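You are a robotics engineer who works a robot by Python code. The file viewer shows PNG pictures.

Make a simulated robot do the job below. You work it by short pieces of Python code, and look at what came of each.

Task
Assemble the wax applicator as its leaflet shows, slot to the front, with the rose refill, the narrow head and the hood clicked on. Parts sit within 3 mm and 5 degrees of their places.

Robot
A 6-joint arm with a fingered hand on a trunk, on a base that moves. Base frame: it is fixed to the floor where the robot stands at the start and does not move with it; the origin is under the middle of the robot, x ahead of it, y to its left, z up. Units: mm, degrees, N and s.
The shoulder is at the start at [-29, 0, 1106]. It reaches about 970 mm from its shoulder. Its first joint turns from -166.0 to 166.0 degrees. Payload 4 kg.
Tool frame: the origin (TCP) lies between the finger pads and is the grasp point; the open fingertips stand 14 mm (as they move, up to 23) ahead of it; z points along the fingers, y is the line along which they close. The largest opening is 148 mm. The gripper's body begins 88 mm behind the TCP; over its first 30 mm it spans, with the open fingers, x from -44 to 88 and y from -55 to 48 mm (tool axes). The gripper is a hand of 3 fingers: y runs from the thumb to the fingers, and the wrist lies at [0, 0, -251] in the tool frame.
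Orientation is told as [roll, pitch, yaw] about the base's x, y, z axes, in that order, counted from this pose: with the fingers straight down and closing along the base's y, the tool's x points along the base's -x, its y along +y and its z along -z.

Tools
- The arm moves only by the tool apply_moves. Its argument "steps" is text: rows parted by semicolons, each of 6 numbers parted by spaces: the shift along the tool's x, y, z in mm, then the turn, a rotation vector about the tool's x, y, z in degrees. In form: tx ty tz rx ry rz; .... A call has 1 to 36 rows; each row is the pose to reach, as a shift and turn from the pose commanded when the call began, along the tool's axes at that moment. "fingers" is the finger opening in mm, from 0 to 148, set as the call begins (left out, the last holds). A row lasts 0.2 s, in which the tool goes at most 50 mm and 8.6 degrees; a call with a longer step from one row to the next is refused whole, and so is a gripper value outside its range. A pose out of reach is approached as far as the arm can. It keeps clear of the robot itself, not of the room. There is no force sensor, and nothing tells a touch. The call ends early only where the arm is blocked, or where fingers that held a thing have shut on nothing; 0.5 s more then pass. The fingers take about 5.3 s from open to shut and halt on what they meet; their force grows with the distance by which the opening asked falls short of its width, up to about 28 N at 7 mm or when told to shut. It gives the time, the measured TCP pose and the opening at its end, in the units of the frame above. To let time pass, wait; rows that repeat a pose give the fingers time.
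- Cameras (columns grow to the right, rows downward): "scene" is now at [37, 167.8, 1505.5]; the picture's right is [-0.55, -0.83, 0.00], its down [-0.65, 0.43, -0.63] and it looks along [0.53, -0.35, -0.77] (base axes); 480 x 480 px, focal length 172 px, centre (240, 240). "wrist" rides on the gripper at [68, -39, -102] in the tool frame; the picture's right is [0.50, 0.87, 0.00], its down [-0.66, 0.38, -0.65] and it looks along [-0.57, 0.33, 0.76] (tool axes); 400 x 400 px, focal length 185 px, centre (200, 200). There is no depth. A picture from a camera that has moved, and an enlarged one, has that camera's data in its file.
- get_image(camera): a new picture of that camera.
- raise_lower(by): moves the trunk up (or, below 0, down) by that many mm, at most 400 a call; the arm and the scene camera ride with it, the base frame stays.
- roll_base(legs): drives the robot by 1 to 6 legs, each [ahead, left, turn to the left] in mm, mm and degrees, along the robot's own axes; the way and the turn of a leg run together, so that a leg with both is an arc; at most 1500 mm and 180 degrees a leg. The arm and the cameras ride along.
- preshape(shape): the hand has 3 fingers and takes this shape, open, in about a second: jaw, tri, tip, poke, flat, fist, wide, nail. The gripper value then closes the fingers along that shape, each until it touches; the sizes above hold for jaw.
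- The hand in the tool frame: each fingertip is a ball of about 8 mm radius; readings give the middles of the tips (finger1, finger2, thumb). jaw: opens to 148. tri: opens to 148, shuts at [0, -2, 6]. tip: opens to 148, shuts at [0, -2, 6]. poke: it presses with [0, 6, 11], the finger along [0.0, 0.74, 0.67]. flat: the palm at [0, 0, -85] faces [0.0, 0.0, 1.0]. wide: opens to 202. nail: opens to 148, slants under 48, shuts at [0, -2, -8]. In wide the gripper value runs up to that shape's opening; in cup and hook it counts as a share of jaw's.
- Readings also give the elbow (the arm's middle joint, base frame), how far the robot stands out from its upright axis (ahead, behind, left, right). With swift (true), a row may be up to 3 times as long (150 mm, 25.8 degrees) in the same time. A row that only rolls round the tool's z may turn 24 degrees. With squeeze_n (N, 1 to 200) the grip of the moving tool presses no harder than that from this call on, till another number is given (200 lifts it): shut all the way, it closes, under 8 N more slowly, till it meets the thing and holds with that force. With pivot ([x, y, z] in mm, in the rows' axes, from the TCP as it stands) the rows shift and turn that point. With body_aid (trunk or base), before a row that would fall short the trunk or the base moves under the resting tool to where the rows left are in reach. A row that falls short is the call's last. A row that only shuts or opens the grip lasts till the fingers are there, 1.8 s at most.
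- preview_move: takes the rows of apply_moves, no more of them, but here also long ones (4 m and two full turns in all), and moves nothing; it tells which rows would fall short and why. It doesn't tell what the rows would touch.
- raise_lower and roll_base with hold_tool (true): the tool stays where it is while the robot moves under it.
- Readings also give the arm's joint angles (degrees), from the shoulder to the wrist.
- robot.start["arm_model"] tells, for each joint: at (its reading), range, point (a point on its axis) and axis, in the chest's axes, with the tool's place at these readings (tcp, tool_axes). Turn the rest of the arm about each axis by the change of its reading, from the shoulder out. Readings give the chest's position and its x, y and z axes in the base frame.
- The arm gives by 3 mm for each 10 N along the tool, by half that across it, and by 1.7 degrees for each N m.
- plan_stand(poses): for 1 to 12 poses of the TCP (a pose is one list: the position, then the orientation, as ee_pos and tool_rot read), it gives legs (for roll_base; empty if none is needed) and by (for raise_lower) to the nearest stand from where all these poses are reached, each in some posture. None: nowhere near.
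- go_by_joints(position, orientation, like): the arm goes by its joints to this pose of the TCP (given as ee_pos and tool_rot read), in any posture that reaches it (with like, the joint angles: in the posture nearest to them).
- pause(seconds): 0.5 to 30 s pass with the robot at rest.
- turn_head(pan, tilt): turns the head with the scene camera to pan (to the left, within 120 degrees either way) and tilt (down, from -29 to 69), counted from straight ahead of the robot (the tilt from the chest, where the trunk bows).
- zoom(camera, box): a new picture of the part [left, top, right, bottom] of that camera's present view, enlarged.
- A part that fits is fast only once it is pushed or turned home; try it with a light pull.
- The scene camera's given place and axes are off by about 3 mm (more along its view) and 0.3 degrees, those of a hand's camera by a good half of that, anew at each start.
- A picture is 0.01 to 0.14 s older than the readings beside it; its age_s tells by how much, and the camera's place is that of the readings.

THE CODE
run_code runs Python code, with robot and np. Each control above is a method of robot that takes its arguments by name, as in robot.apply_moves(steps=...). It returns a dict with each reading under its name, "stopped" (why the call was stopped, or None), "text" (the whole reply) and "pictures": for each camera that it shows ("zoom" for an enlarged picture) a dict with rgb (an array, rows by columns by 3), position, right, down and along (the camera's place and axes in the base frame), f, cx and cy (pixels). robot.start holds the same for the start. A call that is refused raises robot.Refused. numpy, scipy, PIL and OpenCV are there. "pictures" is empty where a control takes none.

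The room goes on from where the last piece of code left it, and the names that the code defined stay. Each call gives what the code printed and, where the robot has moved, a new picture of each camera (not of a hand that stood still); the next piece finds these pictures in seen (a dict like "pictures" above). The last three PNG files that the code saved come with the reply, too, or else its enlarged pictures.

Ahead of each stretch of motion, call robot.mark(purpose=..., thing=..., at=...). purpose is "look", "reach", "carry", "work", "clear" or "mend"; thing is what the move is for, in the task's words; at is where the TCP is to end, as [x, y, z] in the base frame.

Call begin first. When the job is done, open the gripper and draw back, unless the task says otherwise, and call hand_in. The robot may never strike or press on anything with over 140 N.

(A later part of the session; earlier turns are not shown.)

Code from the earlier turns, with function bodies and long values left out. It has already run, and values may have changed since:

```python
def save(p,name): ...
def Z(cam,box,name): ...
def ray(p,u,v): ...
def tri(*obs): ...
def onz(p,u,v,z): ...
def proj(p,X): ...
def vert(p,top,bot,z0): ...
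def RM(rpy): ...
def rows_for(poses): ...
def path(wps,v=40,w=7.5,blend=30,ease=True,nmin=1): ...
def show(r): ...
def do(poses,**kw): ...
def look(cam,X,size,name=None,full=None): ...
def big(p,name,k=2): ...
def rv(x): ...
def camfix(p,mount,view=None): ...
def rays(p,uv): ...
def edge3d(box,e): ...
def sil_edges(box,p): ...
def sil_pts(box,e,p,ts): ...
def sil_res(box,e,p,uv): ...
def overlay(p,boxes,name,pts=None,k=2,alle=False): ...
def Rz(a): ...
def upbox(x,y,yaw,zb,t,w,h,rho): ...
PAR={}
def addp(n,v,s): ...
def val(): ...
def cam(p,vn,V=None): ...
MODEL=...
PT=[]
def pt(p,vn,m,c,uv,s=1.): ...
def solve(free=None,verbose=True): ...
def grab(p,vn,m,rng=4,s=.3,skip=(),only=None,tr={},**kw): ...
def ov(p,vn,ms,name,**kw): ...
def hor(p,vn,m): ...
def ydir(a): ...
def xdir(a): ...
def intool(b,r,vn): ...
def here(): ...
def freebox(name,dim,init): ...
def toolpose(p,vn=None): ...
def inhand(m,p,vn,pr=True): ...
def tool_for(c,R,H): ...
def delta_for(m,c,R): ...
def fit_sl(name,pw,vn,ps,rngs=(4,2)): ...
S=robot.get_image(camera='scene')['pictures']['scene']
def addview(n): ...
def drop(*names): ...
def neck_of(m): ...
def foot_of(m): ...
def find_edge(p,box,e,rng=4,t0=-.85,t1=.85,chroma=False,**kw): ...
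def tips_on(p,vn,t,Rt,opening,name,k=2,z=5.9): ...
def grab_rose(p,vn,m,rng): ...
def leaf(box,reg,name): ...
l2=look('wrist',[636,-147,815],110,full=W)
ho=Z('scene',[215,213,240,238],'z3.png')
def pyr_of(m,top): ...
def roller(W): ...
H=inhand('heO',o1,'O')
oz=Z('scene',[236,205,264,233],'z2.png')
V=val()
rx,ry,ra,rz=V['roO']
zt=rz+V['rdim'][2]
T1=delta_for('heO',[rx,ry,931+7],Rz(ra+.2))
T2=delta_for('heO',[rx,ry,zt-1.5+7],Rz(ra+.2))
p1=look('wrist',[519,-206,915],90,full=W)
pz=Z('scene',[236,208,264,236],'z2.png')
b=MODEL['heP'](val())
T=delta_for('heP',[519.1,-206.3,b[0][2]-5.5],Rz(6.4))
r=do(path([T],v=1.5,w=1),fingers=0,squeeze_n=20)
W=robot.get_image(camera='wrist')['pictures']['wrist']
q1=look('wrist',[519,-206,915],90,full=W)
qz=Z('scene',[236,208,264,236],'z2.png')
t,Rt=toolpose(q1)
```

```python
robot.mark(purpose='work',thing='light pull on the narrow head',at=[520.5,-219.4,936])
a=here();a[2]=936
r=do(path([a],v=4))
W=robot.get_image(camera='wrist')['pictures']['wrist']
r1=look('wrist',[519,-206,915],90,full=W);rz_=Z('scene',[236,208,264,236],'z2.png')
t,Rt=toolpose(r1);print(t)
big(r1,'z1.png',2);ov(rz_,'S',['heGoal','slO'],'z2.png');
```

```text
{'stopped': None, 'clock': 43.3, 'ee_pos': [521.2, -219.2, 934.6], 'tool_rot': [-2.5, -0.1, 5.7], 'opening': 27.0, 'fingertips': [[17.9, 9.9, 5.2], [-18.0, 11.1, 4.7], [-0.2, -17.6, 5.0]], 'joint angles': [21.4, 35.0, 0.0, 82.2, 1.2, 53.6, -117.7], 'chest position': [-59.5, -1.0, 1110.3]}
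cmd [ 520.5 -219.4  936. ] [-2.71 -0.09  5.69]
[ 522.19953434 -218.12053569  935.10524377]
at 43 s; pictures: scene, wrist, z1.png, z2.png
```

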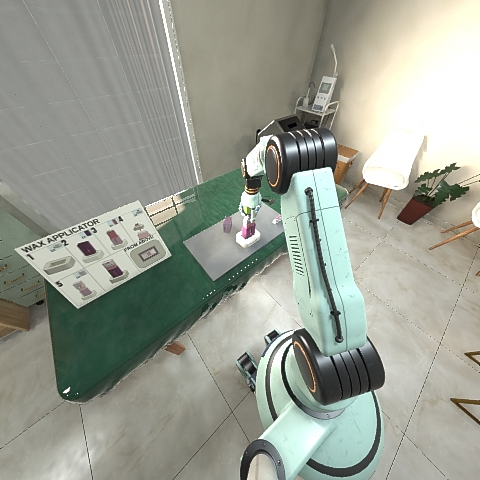

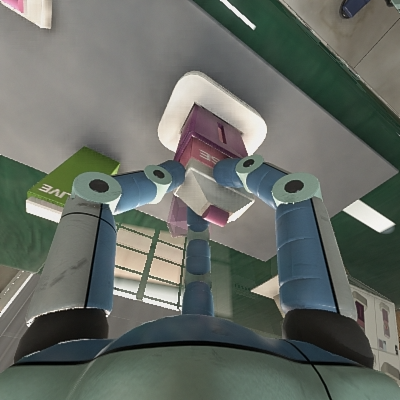

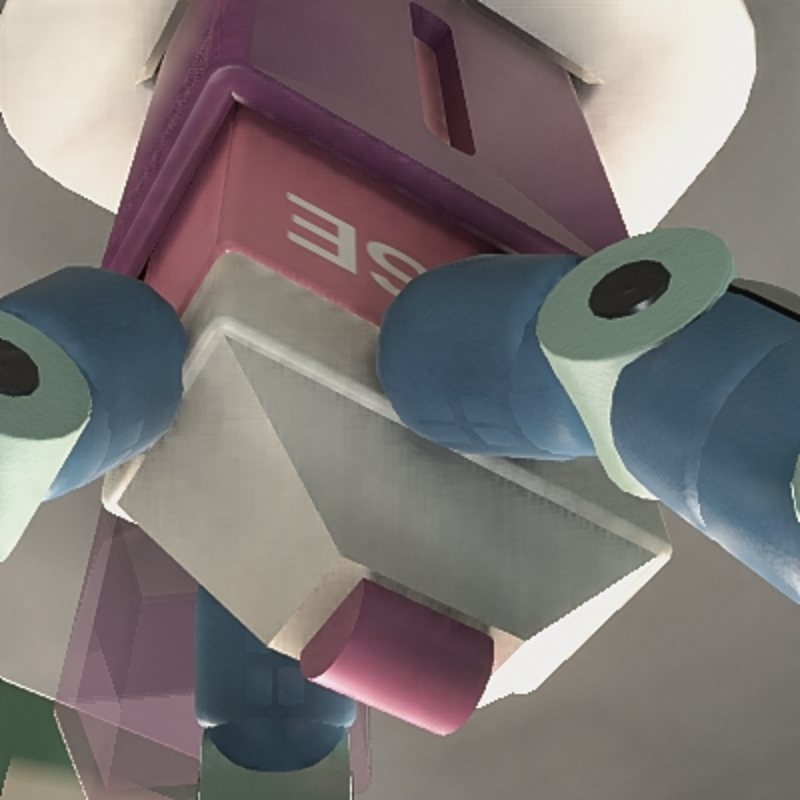

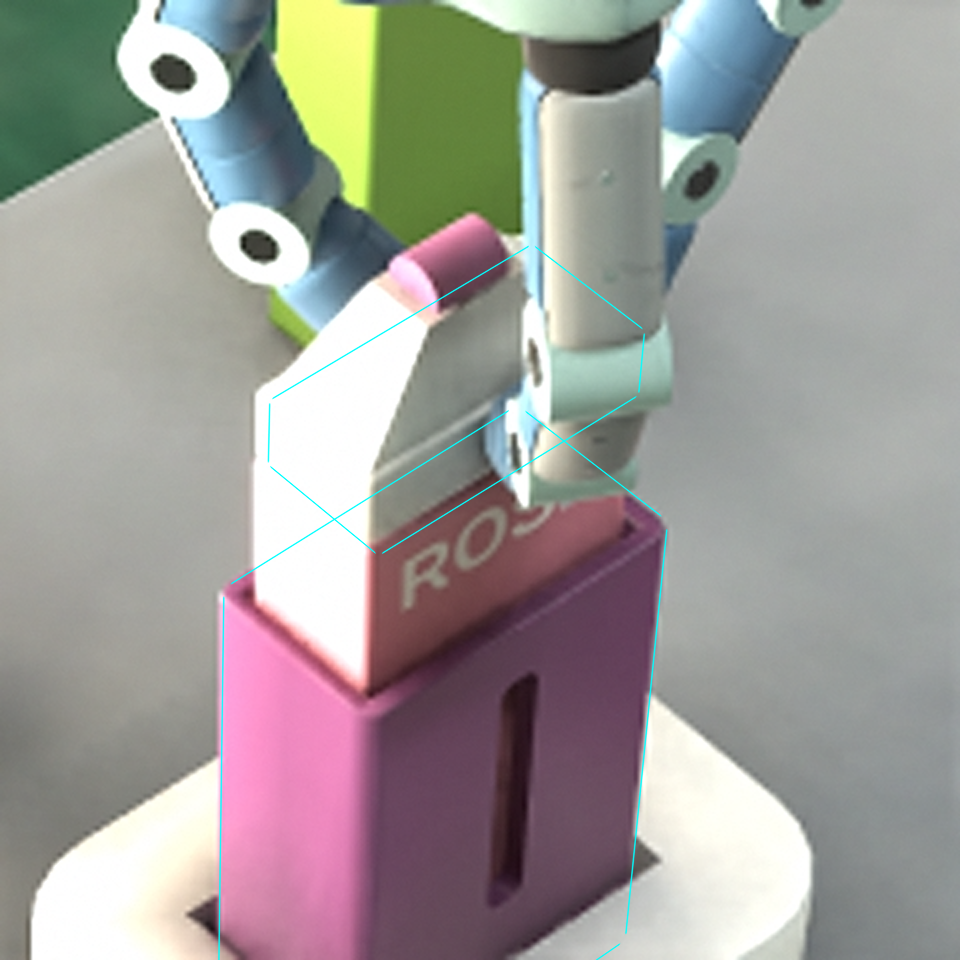

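```python
robot.mark(purpose='work',thing='seat the refill with its head again',at=[520.2,-219.8,930.5])
a=here();a[:3]=[520.2,-219.8,930.5]
r=do(path([a],v=4))
robot.mark(purpose='clear',thing='narrow head',at=[520.2,-219.8,985])
a=here();a[2]=985;a[3]=-1
r=do([here()]+path([a],v=30),fingers=60)
cz=Z('scene',[236,208,264,236],'z2.png')
W=robot.get_image(camera='wrist')['pictures']['wrist'];u1=look('wrist',[519,-206,905],110,full=W);addview('U')
robot.mark(purpose='reach',thing='hood',at=[651,-161.2,830.5])
r=do(path([[635,-167,992,0,0,38],[650.5,-161,885,0,0,45.3]],v=38,w=8,blend=45))
W=robot.get_image(camera='wrist')['pictures']['wrist']
v1=look('wrist',[642,-152,828],110,full=W);addview('V');vs=look('scene',[600,-170,860],200,full=S)
ov(v1,'V',['hood'],'z1.png');ov(cz,'S',['heGoal','slO'],'z2.png');big(u1,'z3.png',3)
```

```text
{'stopped': None, 'clock': 44.1, 'ee_pos': [521.1, -220.6, 929.8], 'tool_rot': [-2.5, -0.1, 5.7], 'opening': 27.0, 'fingertips': [[17.9, 9.9, 5.2], [-18.0, 11.1, 4.7], [-0.2, -17.6, 5.0]], 'joint angles': [21.5, 35.3, 0.0, 82.5, 1.2, 53.1, -117.7], 'chest position': [-59.6, -1.1, 1110.4]}
cmd [ 520.2 -219.8  930.5] [-2.71 -0.09  5.69]
{'stopped': None, 'clock': 46.3, 'ee_pos': [520.1, -218.3, 985.5], 'tool_rot': [-1.3, -0.2, 5.8], 'opening': 61.1, 'fingertips': [[32.3, 19.0, 5.1], [-32.2, 18.9, 5.3], [0.0, -37.3, 5.9]], 'joint angles': [22.2, 31.6, 0.0, 79.5, 2.5, 60.3, -119.0], 'chest position': [-59.6, -0.9, 1110.4]}
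cmd [ 520.2 -219.8  985. ] [-1.   -0.09  5.69]
{'stopped': None, 'clock': 48.5, 'ee_pos': [651.8, -159.8, 884.7], 'tool_rot': [-0.1, -0.1, 45.3], 'opening': 61.1, 'fingertips': [[32.3, 19.0, 5.1], [-32.2, 18.9, 5.3], [0.0, -37.3, 5.9]], 'joint angles': [13.5, 58.8, 0.0, 42.5, 2.2, 70.3, -149.4], 'chest position': [-59.6, -0.9, 1110.4]}
cmd [ 650.5 -161.   885. ] [ 0.   0.  45.3]
at 48 s; pictures: scene, wrist, z1.png, z2.png, z3.png
```

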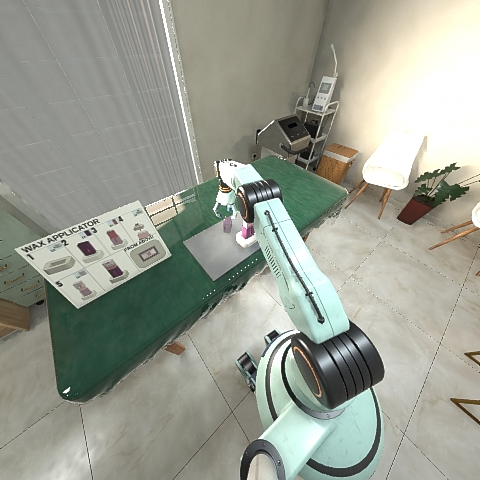

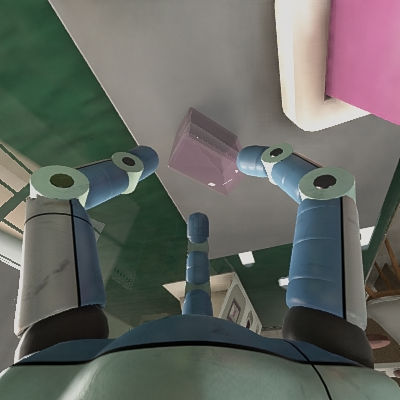

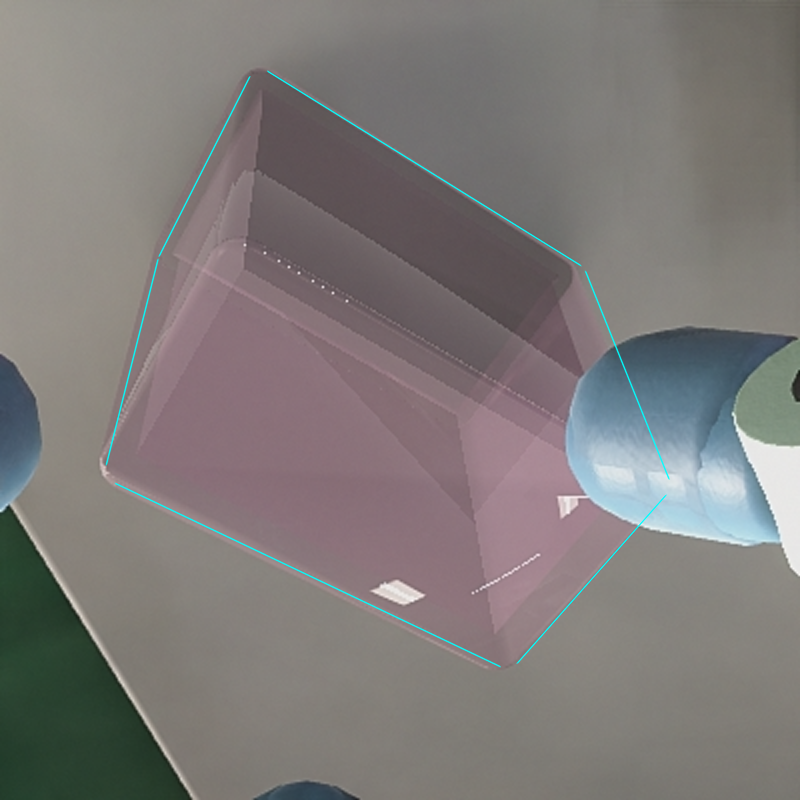

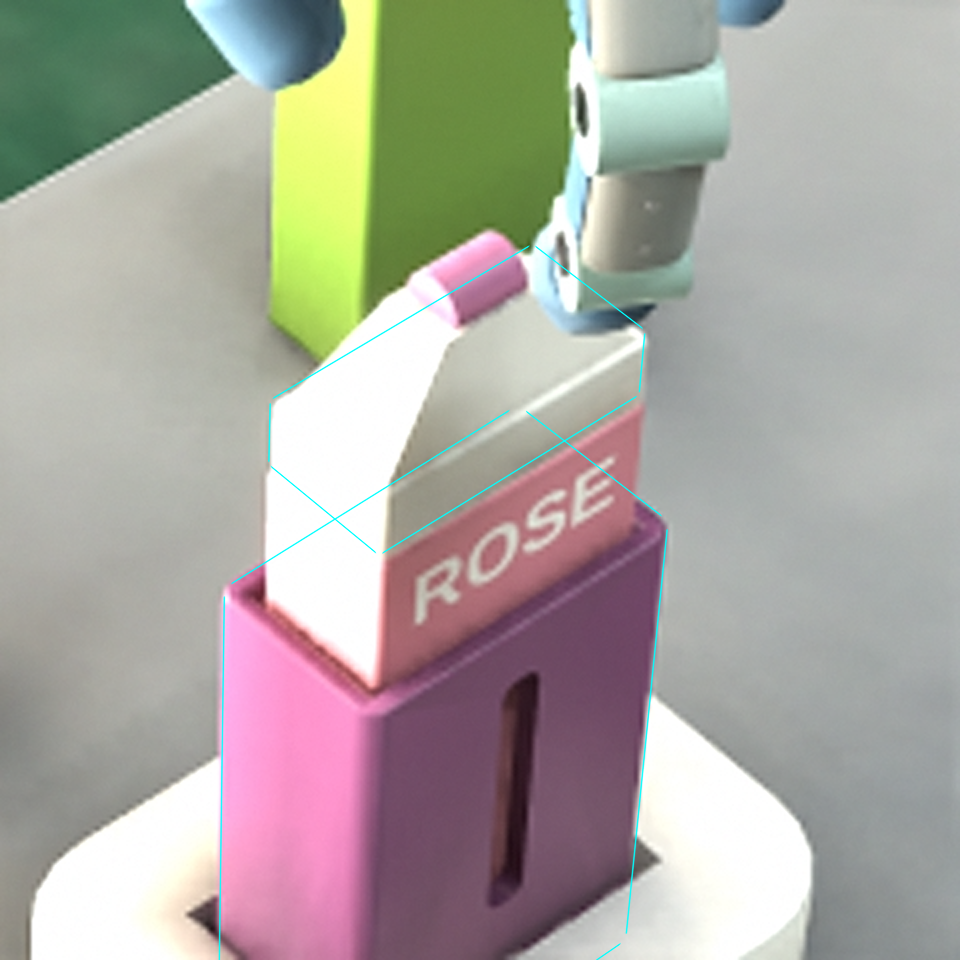

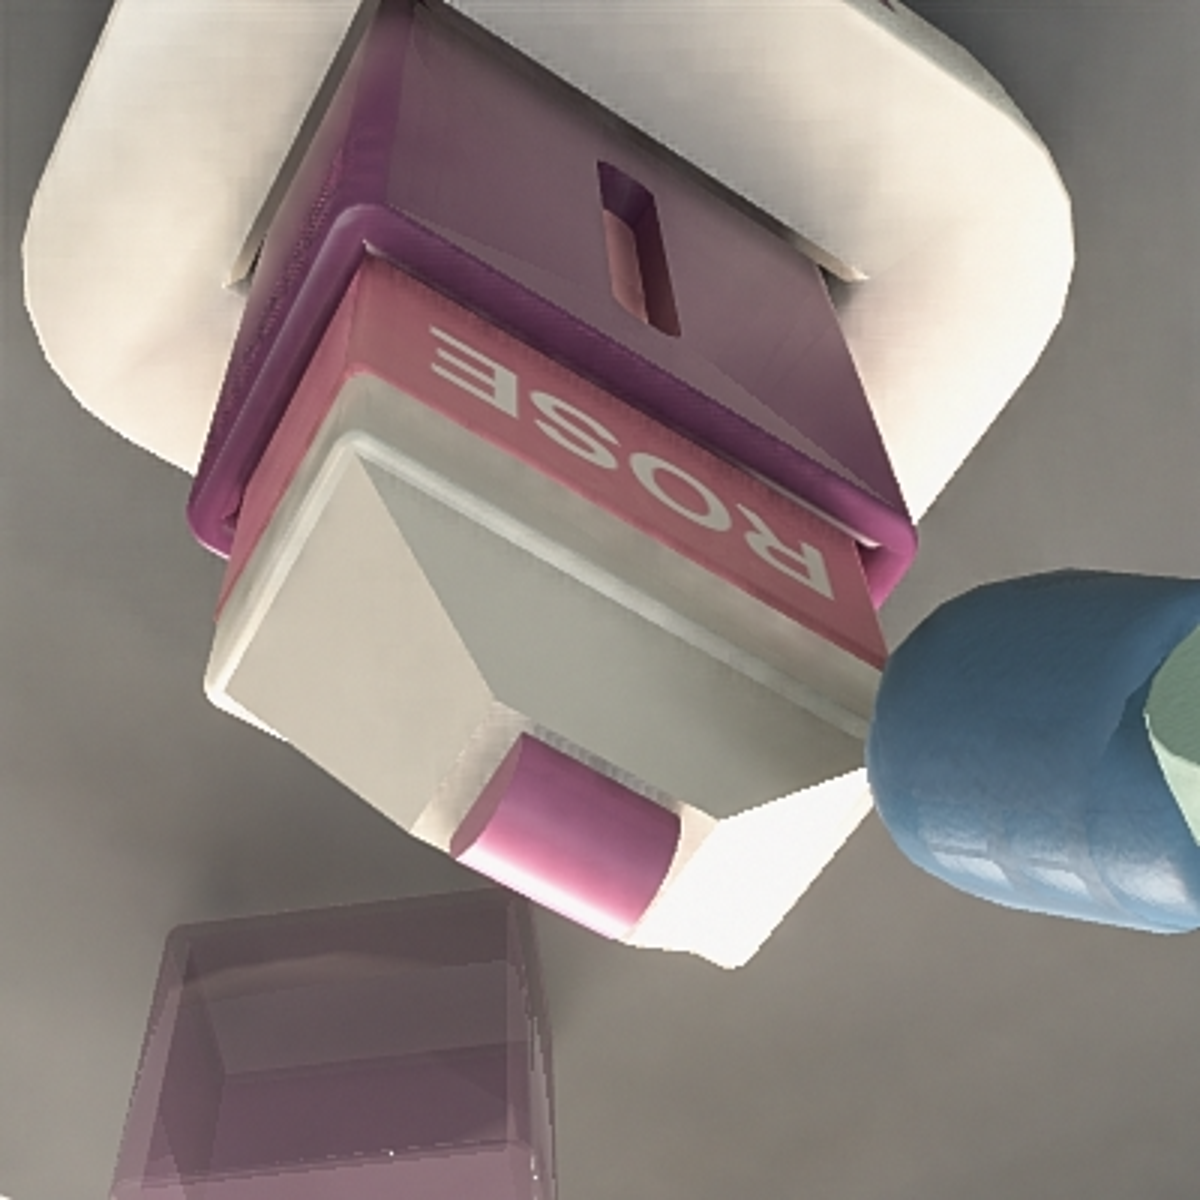

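```python
drop('heP','pfP','ptP','P','Q','roI','neI','slE')
PT[:]=[t for t in PT if t[2]!='hood']
addp('heU',[519,-206.8,6.3,917.8],3);MODEL['heU']=lambda V:upbox(*V['heU'],*V['hdim']);MODEL['pfU']=pyr_of('heU',0);MODEL['ptU']=pyr_of('heU',1)
addp('slU',[519,-206.6,6.5],[1.5,1.5,1]);MODEL['slU']=lambda V:upbox(*V['slU'],V['slH'][3],*V['sdim'])
for m,c,uv in [('pfU',(-1,-1,0),(356,451)),('pfU',(1,-1,0),(225,690)),('ptU',(-1,-1,0),(495,698)),('ptU',(1,-1,0),(411,831)),('ptU',(-1,1,0),(719,820))]: pt(u1,'U',m,c,np.array(uv)/3,.7)
pt(u1,'U','rim',(1,-1,1),(222/3,286/3),1.2);pt(u1,'U','rim',(-1,1,1),(873/3,277/3),1.5)
pt(cz,'S','ptU',(-1,1,0),(223.5,171),2);pt(cz,'S','pfU',(-1,1,0),(195.5,241),2.5);pt(cz,'S','heU',(-1,1,-1),(192,277.5),2.5)
PAR['odim'][2][:]=[1,1,2,.5]
for rng in (5,3):
    grab(v1,'V','hood',rng,.2,tr={(-1,1,0):(-.95,-.35),(0,1,1):(-.45,.85)},chroma=True,thr=1.5)
    grab(u1,'U','hood',rng,.3,only=[(-1,0,-1),(-1,-1,0)],tr={(-1,0,-1):(-.85,.7)},chroma=True,thr=1.)
    grab(l2,'L','hood',rng,.25,only=[(-1,-1,0),(0,-1,1),(1,0,1)],tr={(1,0,1):(-.9,-.1)},chroma=True,thr=1.)
    grab(ho,'S','hood',rng,.5,chroma=True,thr=.7)
    grab(u1,'U','slU',rng,.15,only=[(1,-1,0),(-1,1,0),(0,1,1)],tr={(-1,1,0):(-.2,.9),(1,-1,0):(-.2,.9),(0,1,1):(-1,-.7)},chroma=True)
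    grab(cz,'S','slU',rng,.4,only=[(1,1,0),(-1,-1,0)],tr={(1,1,0):(-.2,.9),(-1,-1,0):(-.2,.9)},chroma=True)
    solve(verbose=False)
V=val();print({k:np.round(V[k],2) for k in ('hood','odim','heU','slU','base','U','V','z0','slH','sdim')})
inhand('hood',v1,'V');b=MODEL['hood'](V)
for uv in ((229,206.5),(247.5,316),(87,127)):
    print([np.round(b[1].T@(onz(cam(v1,'V'),*uv,z)-b[0]),1) for z in ((778.5,782.5) if uv[1]<300 else (845,850))])
ov(v1,'V',['hood'],'z1.png');ov(u1,'U',['hood','heU','slU'],'z2.png');
```

```text
{'hood': array([ 641.65, -152.19,   44.35]), 'odim': array([36.05, 63.77, 73.64,  2.07]), 'heU': array([ 518.64, -207.68,    5.88,  917.37]), 'slU': array([ 519.53, -206.61,    6.33]), 'base': array([ 519.29, -206.23,    5.79]), 'U': array([ 0.02,  0.59,  0.03,  0.1 , -0.04,  0.07]), 'V': array([-0.57,  0.45,  0.21,  0.16,  0.15,  0.05]), 'z0': array([778.93]), 'slH': array([ 519.34, -205.82,    6.16,  789.94]), 'sdim': array([ 36.04,  64.24, 102.33,   2.61])}
tool [ 650.3 -158.8  886.3] [-0.01 -0.15 45.42] | in hand c [ 1.57 10.81 70.53] rot [-0.01  0.15  1.07] top [ 1.5 10.8 33.7] bottom [  1.7  10.8 107.4]
[array([ 15.8,  30.3, -37.2]), array([ 14.2,  28.8, -33.2])]
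[array([15.4, 29.5, 29.3]), array([12.5, 26.8, 34.3])]
[array([ 16.3, -28.1, -37.2]), array([ 14.7, -28.5, -33.2])]
at 48 s; pictures: z1.png, z2.png
```

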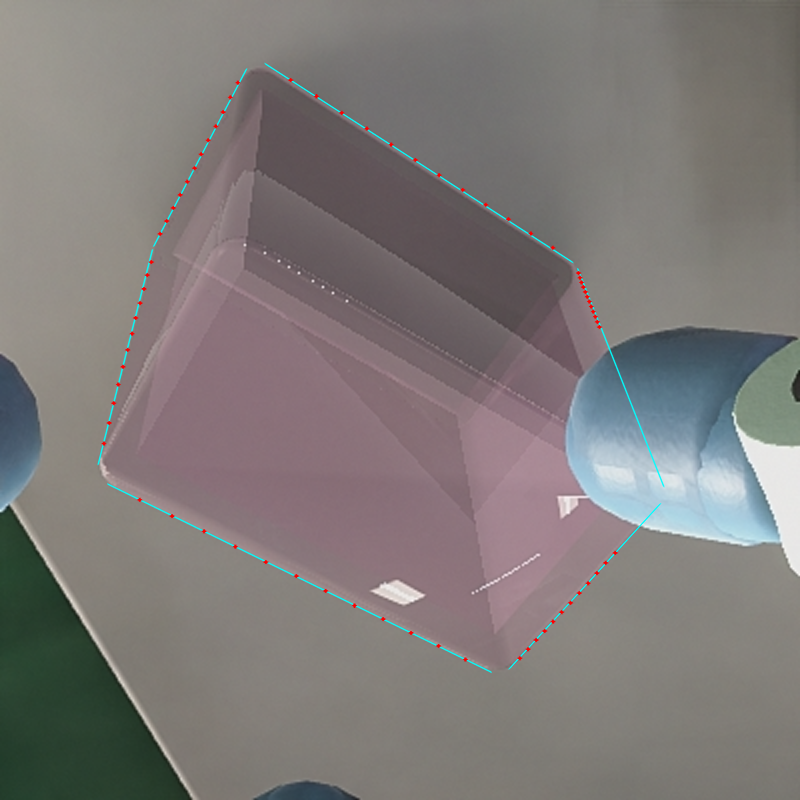

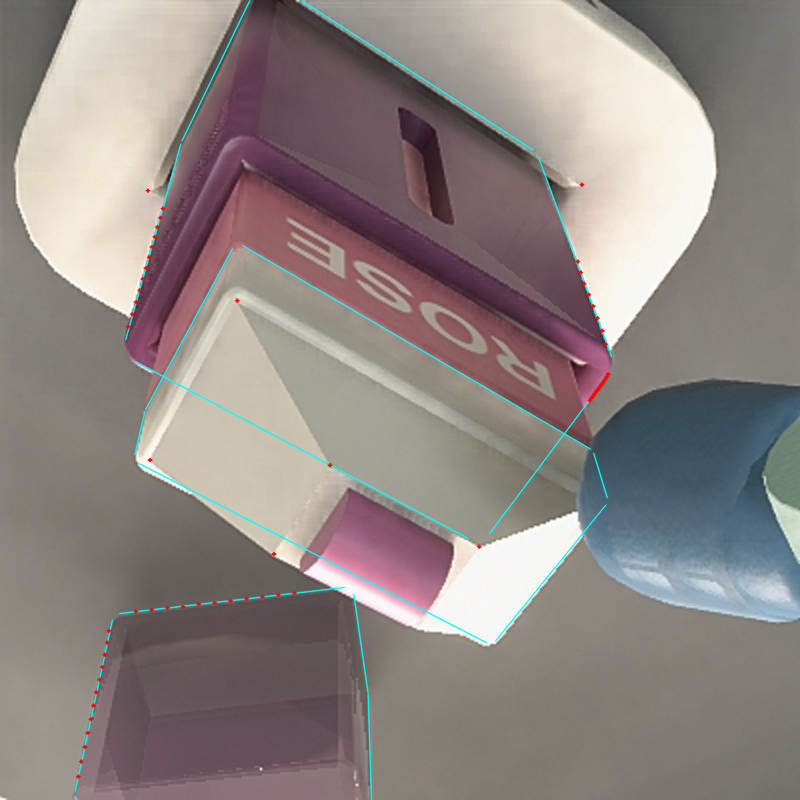

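```python
robot.mark(purpose='reach',thing='hood',at=[650.2,-162.2,833])
r=do(path([[650.2,-162.3,833,0,0,44.35]],v=20),fingers=56)
r=do([here()],fingers=0,squeeze_n=18)
W=robot.get_image(camera='wrist')['pictures']['wrist']
x1=look('wrist',[642,-152,832],120,full=W);addview('X')
ov(x1,'X',['hood'],'z1.png');
```

```text
{'stopped': None, 'clock': 49.9, 'ee_pos': [651.5, -163.0, 833.6], 'tool_rot': [0.0, 0.0, 44.3], 'opening': 54.5, 'fingertips': [[31.3, 17.6, 5.2], [-31.2, 17.4, 7.0], [-0.1, -34.7, 5.6]], 'joint angles': [13.6, 63.3, 0.0, 42.1, 2.3, 66.3, -148.6], 'chest position': [-59.6, -0.9, 1110.4]}
cmd [ 650.2 -162.3  833. ] [ 0.    0.   44.35]
{'stopped': None, 'clock': 51.3, 'ee_pos': [651.5, -163.2, 833.5], 'tool_rot': [0.0, 0.0, 44.3], 'opening': 37.4, 'fingertips': [[23.9, 13.4, 4.8], [-23.0, 13.3, 4.6], [0.1, -24.0, 5.1]], 'joint angles': [13.6, 63.2, 0.0, 42.1, 2.3, 66.2, -148.6], 'chest position': [-59.5, -1.0, 1110.4]}
cmd [ 650.2 -162.3  833. ] [ 0.    0.   44.35]
at 51 s; pictures: scene, wrist, z1.png
```

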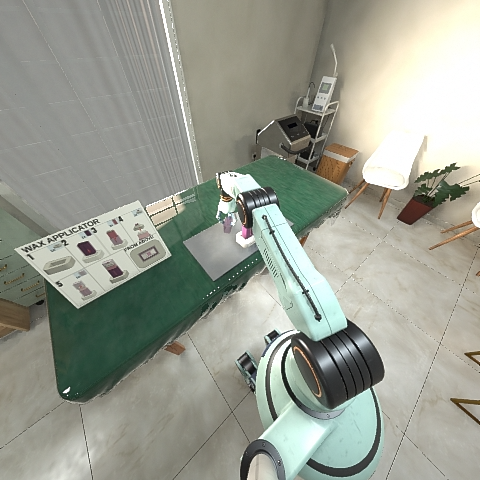

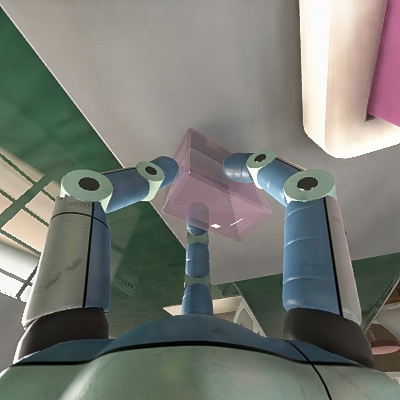

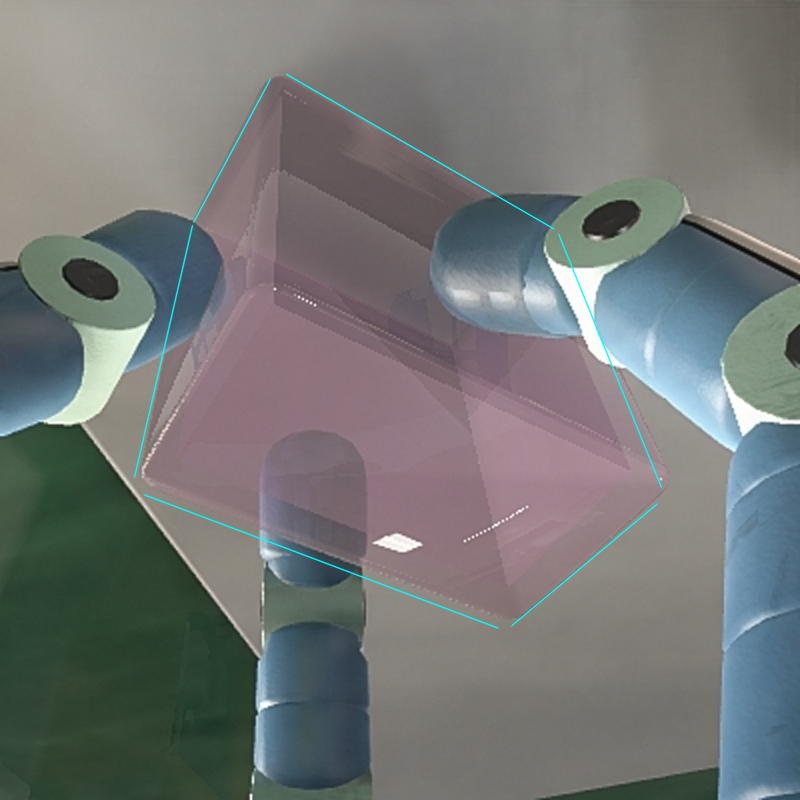

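```python
freebox('hoX','odim',MODEL['hood'](val()))
TRH={(-1,0,-1):(-.9,.4),(1,-1,0):(.4,.95),(-1,1,0):(.55,.95),(1,0,1):(-.9,.9)}
for rng in (6,3):
    grab(x1,'X','hoX',rng,.2,tr=TRH,chroma=True,thr=1.2);solve(['hoX'],verbose=False)
solve(verbose=False);V=val();print({k:np.round(V[k],2) for k in ('hoX','odim','heU','slU')})
H=inhand('hoX',x1,'X');ov(x1,'X',['hoX'],'z3.png')
T=tool_for([518.9,-207.3,943+V['odim'][2]/2],Rz(6.1),H);print(T)
assert abs(T[3])<4 and abs(T[4])<4
robot.mark(purpose='carry',thing='hood onto the applicator',at=[float(T[0]),float(T[1]),947])
r=do(path([[647,-163.5,872,0,0,44],[612,-180,1030,0,0,28],[T[0],T[1],1030,*T[3:]],T],v=32,w=8,blend=22))
W=robot.get_image(camera='wrist')['pictures']['wrist'];y0=W
y1=look('wrist',[519,-207,990],130,full=W);addview('Y');y2=look('wrist',[519,-207,920],100,full=W);ys=Z('scene',[230,192,272,234],'z2.png')
t,Rt=toolpose(y1);freebox('hoY','odim',(t+Rt@H[0],Rt@H[1]))
ov(y1,'Y',['hoY'],'z1.png');ov(y2,'Y',['hoY','slU'],'z3.png',k=3);ov(ys,'S',['hoY','slU'],'z2.png');
```

```text
{'hoX': array([ 641.14, -152.86,  815.37,   -0.64,   -1.61,   44.49]), 'odim': array([35.99, 63.8 , 73.72,  2.1 ]), 'heU': array([ 518.63, -207.67,    5.88,  917.38]), 'slU': array([ 519.53, -206.6 ,    6.32])}
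tool [ 651.6 -161.6  833. ] [-0.2  -0.05 44.36] | in hand c [ 1.38 13.61 17.6 ] rot [ 0.43 -1.56 -0.11] top [  2.4  13.9 -19.2] bottom [ 0.4 13.3 54.4]
[ 522.18327727 -220.77744305  997.31589296    0.43236837    1.56169949
    5.99268198]
{'stopped': None, 'clock': 54.2, 'ee_pos': [522.0, -221.7, 998.2], 'tool_rot': [0.5, 1.3, 6.1], 'opening': 37.5, 'fingertips': [[24.4, 14.6, 5.1], [-23.6, 14.3, 6.3], [0.2, -23.3, 4.9]], 'joint angles': [22.8, 32.7, 0.0, 75.2, 3.4, 65.6, -120.1], 'chest position': [-59.6, -0.9, 1110.4]}
cmd [ 522.2 -220.8  997.3] [0.43 1.56 5.99]
at 54 s; pictures: scene, wrist, z1.png, z3.png, z2.png
```

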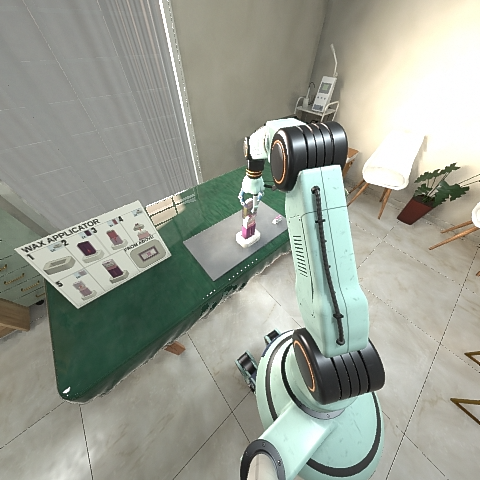

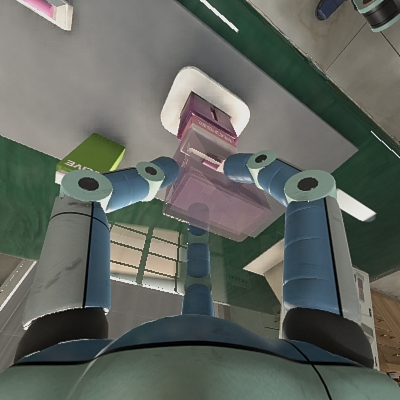

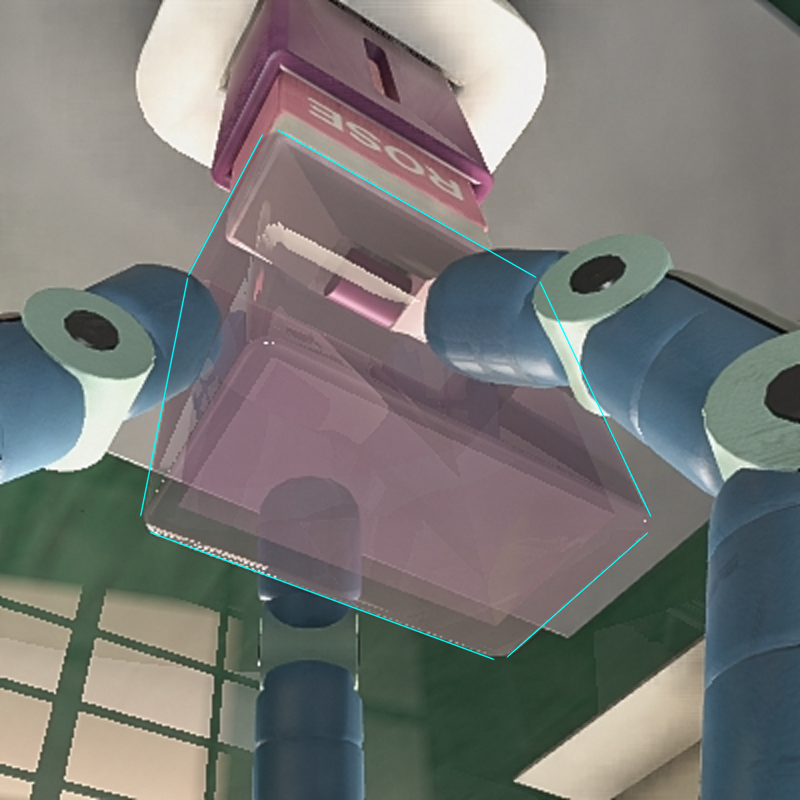

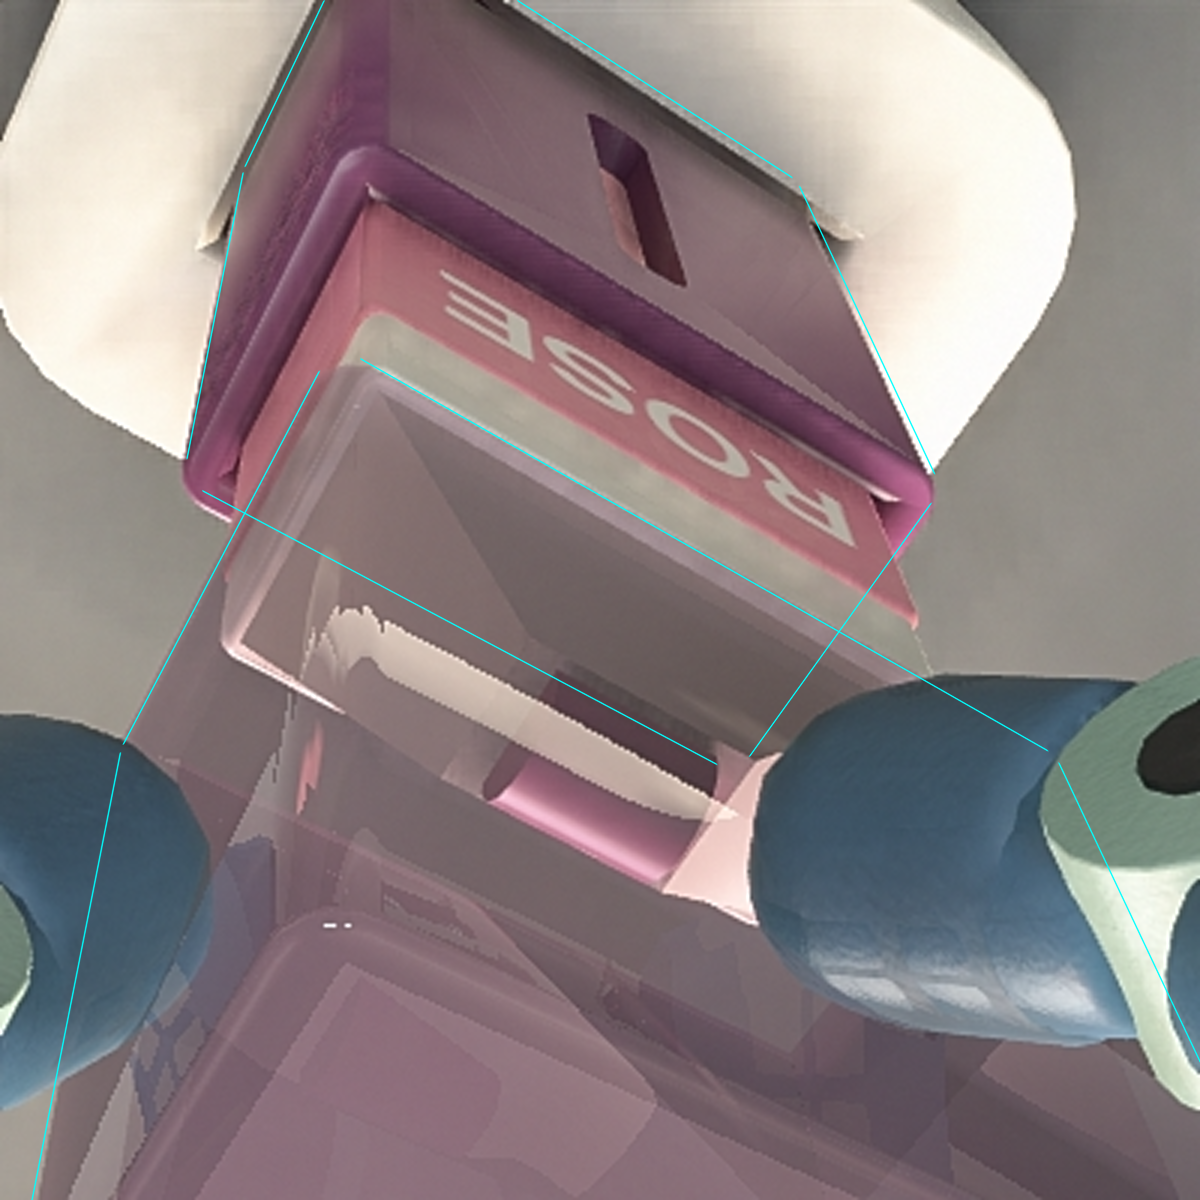

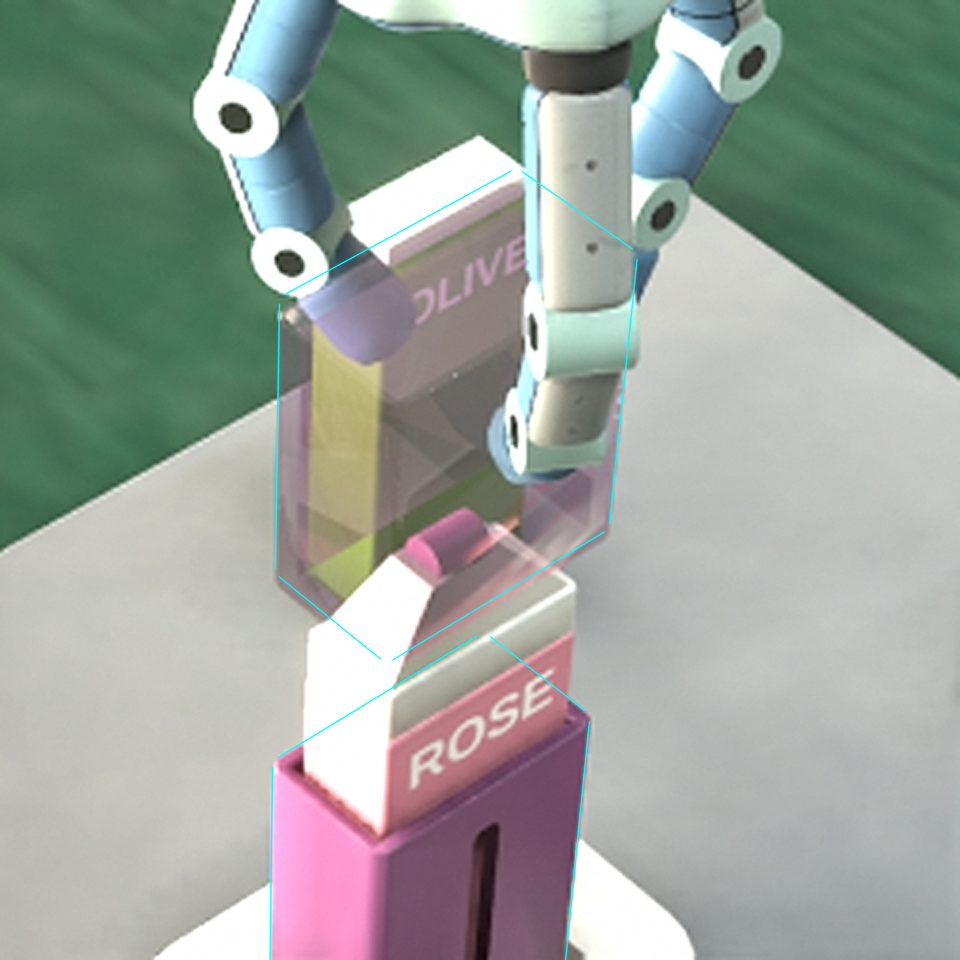

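```python
pt(y2,'Y','rim',(1,-1,1),(193/3,249/3),1.2);pt(y2,'Y','rim',(-1,1,1),(867/3,238/3),1.5)
pt(y2,'Y','pfU',(-1,-1,0),(377/3,390/3),1.2);pt(y2,'Y','pfU',(1,-1,0),(241/3,641/3),1)
solve(['Y'],verbose=False)
for rng in (5,3):
    grab(y2,'Y','slU',rng,.15,only=[(1,-1,0),(-1,1,0),(0,1,1)],tr={(-1,1,0):(-.2,.9),(1,-1,0):(-.2,.9),(0,1,1):(-1,-.7)},chroma=True)
    grab(y2,'Y','hoY',rng,.2,only=[(-1,0,-1),(0,-1,-1)],tr={(-1,0,-1):(-.9,.5),(0,-1,-1):(0.1,.9)},thr=1.5)
    grab(y1,'Y','hoY',rng,.2,only=[(1,0,1),(0,1,1),(1,-1,0),(-1,1,0)],tr={**TRH,(1,0,1):(.3,.9)},chroma=True,thr=1.2)
    grab(ys,'S','hoY',rng,.4,only=[(1,1,0),(0,1,-1),(-1,-1,0)],tr={(0,1,-1):(.4,.95),(-1,-1,0):(-.95,-.6)},thr=1.2)
    solve(verbose=False)
V=val();print({k:np.round(V[k],2) for k in ('hoY','odim','heU','slU','Y')})
H=inhand('hoY',y1,'Y');b=MODEL['hoY'](val());print('bottom',b[0]-b[1][:,2]*b[2][2])
ov(y1,'Y',['hoY'],'z1.png');ov(y2,'Y',['hoY','slU','heU'],'z3.png');ov(ys,'S',['hoY','slU'],'z2.png');
```

```text
{'hoY': array([ 519.85, -206.69,  979.99,   -0.67,   -1.57,    5.97]), 'odim': array([35.89, 63.98, 73.79,  1.87]), 'heU': array([ 518.52, -207.59,    5.91,  917.35]), 'slU': array([ 519.53, -206.5 ,    6.48]), 'Y': array([-0.68,  0.04, -1.23, -0.03,  0.01,  0.01])}
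tool [ 522.5 -220.6  998.3] [0.34 1.31 6.1 ] | in hand c [ 0.72 14.02 18.38] rot [ 1.01 -2.88  0.14] top [  2.6  14.7 -18.5] bottom [-1.1 13.4 55.2]
bottom [ 520.9041146  -207.0102201   943.10559017]
at 54 s; pictures: z1.png, z3.png, z2.png
```

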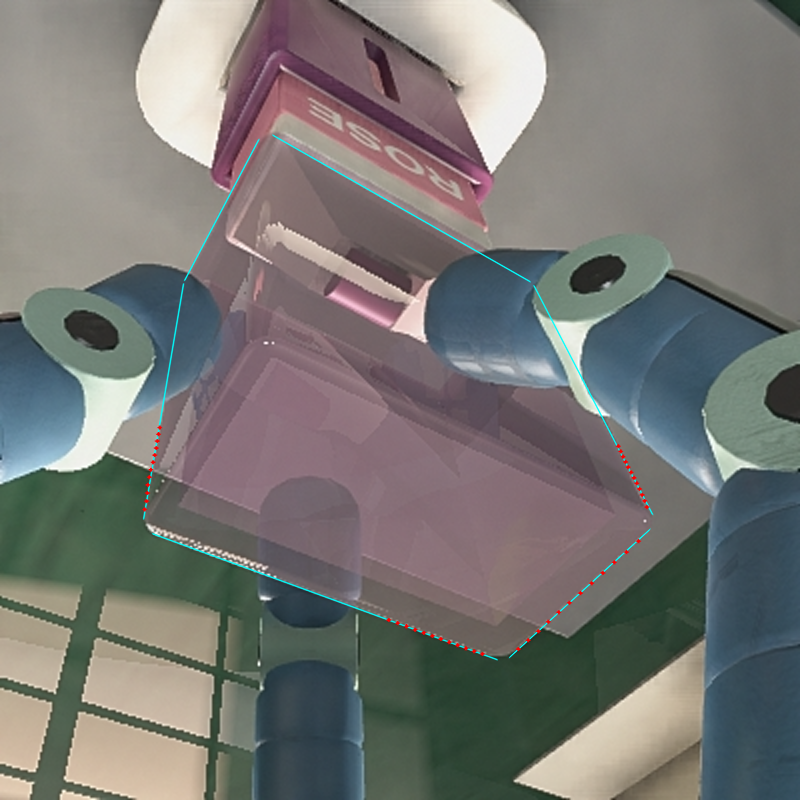

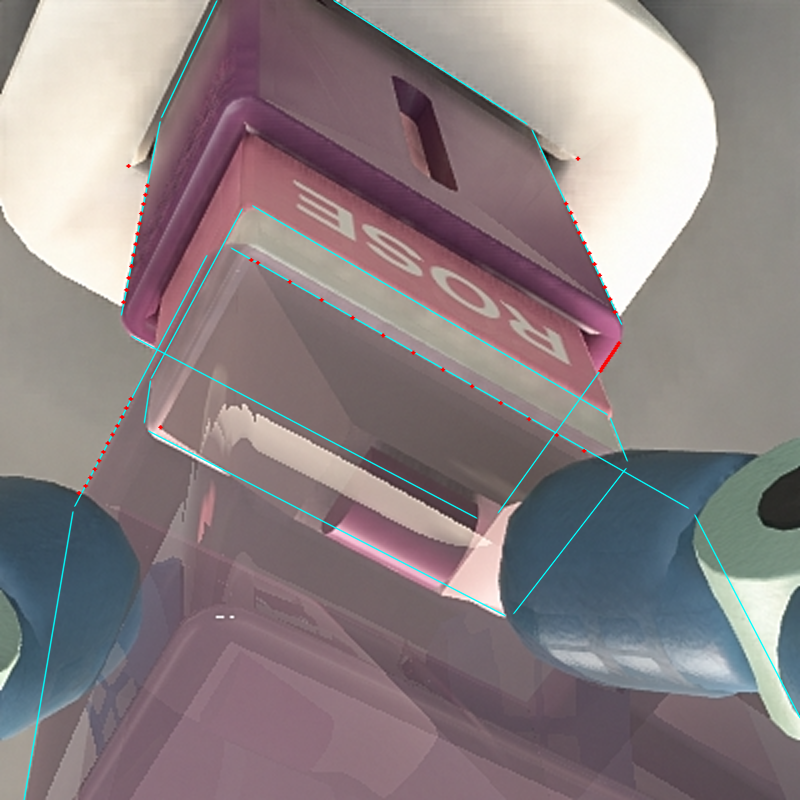

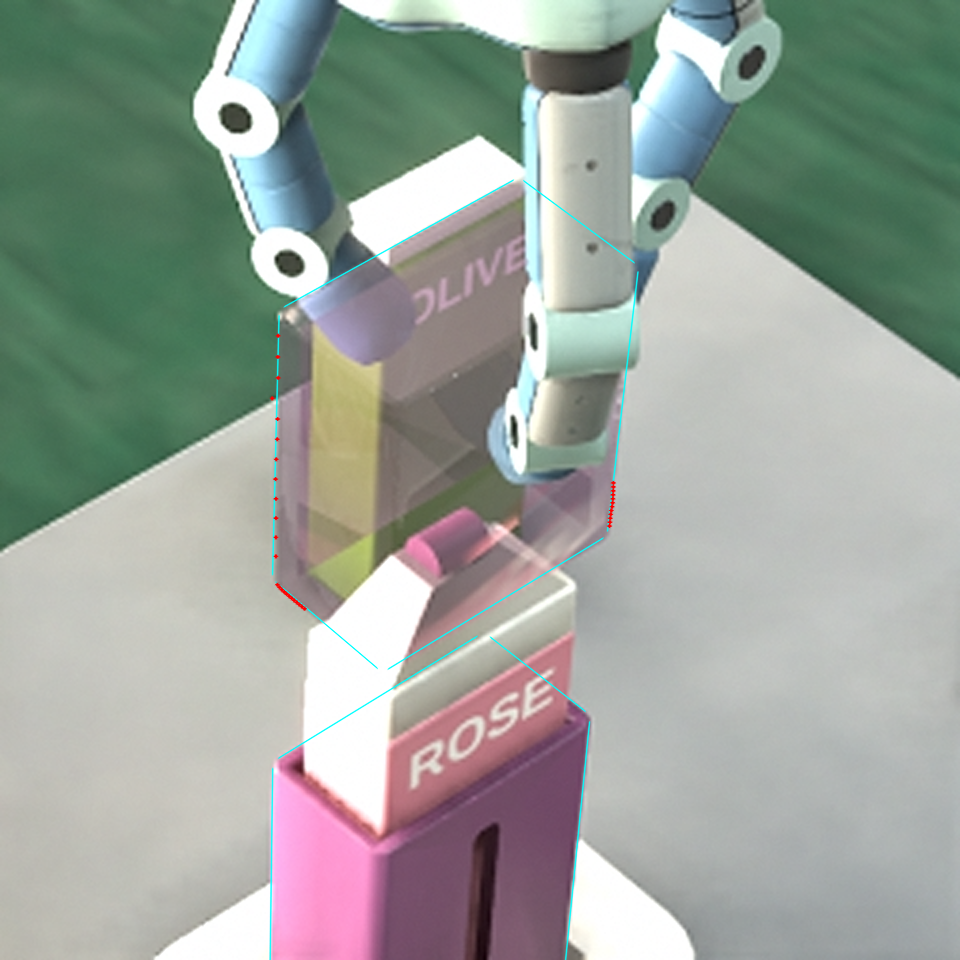

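```python
hh=val()['odim'][2]/2
T1=delta_for('hoY',[518.7,-207.4,937+hh],Rz(6.1));T2=delta_for('hoY',[518.9,-207.2,912+hh],Rz(6.1));T3=delta_for('hoY',[519.3,-206.7,898+hh],Rz(6.3));print(T1,T3)
r=do(path([T1,T2,T3],v=6,w=1,blend=2))
W=robot.get_image(camera='wrist')['pictures']['wrist']
za=look('wrist',[519,-207,945],130,full=W);addview('Z1');zb=look('wrist',[519,-207,875],100,full=W);zs=Z('scene',[230,202,272,244],'z2.png')
t,Rt=toolpose(za);freebox('hoZ','odim',(t+Rt@H[0],Rt@H[1]));print(t,PAR['hoZ'][0])
ov(za,'Z1',['hoZ'],'z1.png');big(zb,'z3.png',3);ov(zs,'S',['hoZ','slU'],'z2.png');
```

```text
[ 521.55583943 -221.63445416  991.02919682    1.10282736    3.13338307
    6.156782  ] [ 522.20550955 -220.9243987   952.02919682    1.10282736    3.13338307
    6.356782  ]
{'stopped': None, 'clock': 56.6, 'ee_pos': [521.8, -220.1, 952.1], 'tool_rot': [1.2, 2.9, 6.1], 'opening': 38.0, 'fingertips': [[24.4, 14.6, 5.1], [-23.6, 14.3, 6.3], [0.2, -23.3, 4.9]], 'joint angles': [22.4, 36.7, 0.0, 75.8, 3.3, 62.7, -119.9], 'chest position': [-59.5, -1.0, 1110.4]}
cmd [ 522.2 -220.9  952. ] [1.1  3.13 6.36]
[ 522.56497027 -219.94605694  954.01502334] [ 519.39902651 -205.79862404  935.99424503    0.21912176   -0.04044972
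    6.05103505]
at 57 s; pictures: scene, wrist, z1.png, z3.png, z2.png
```

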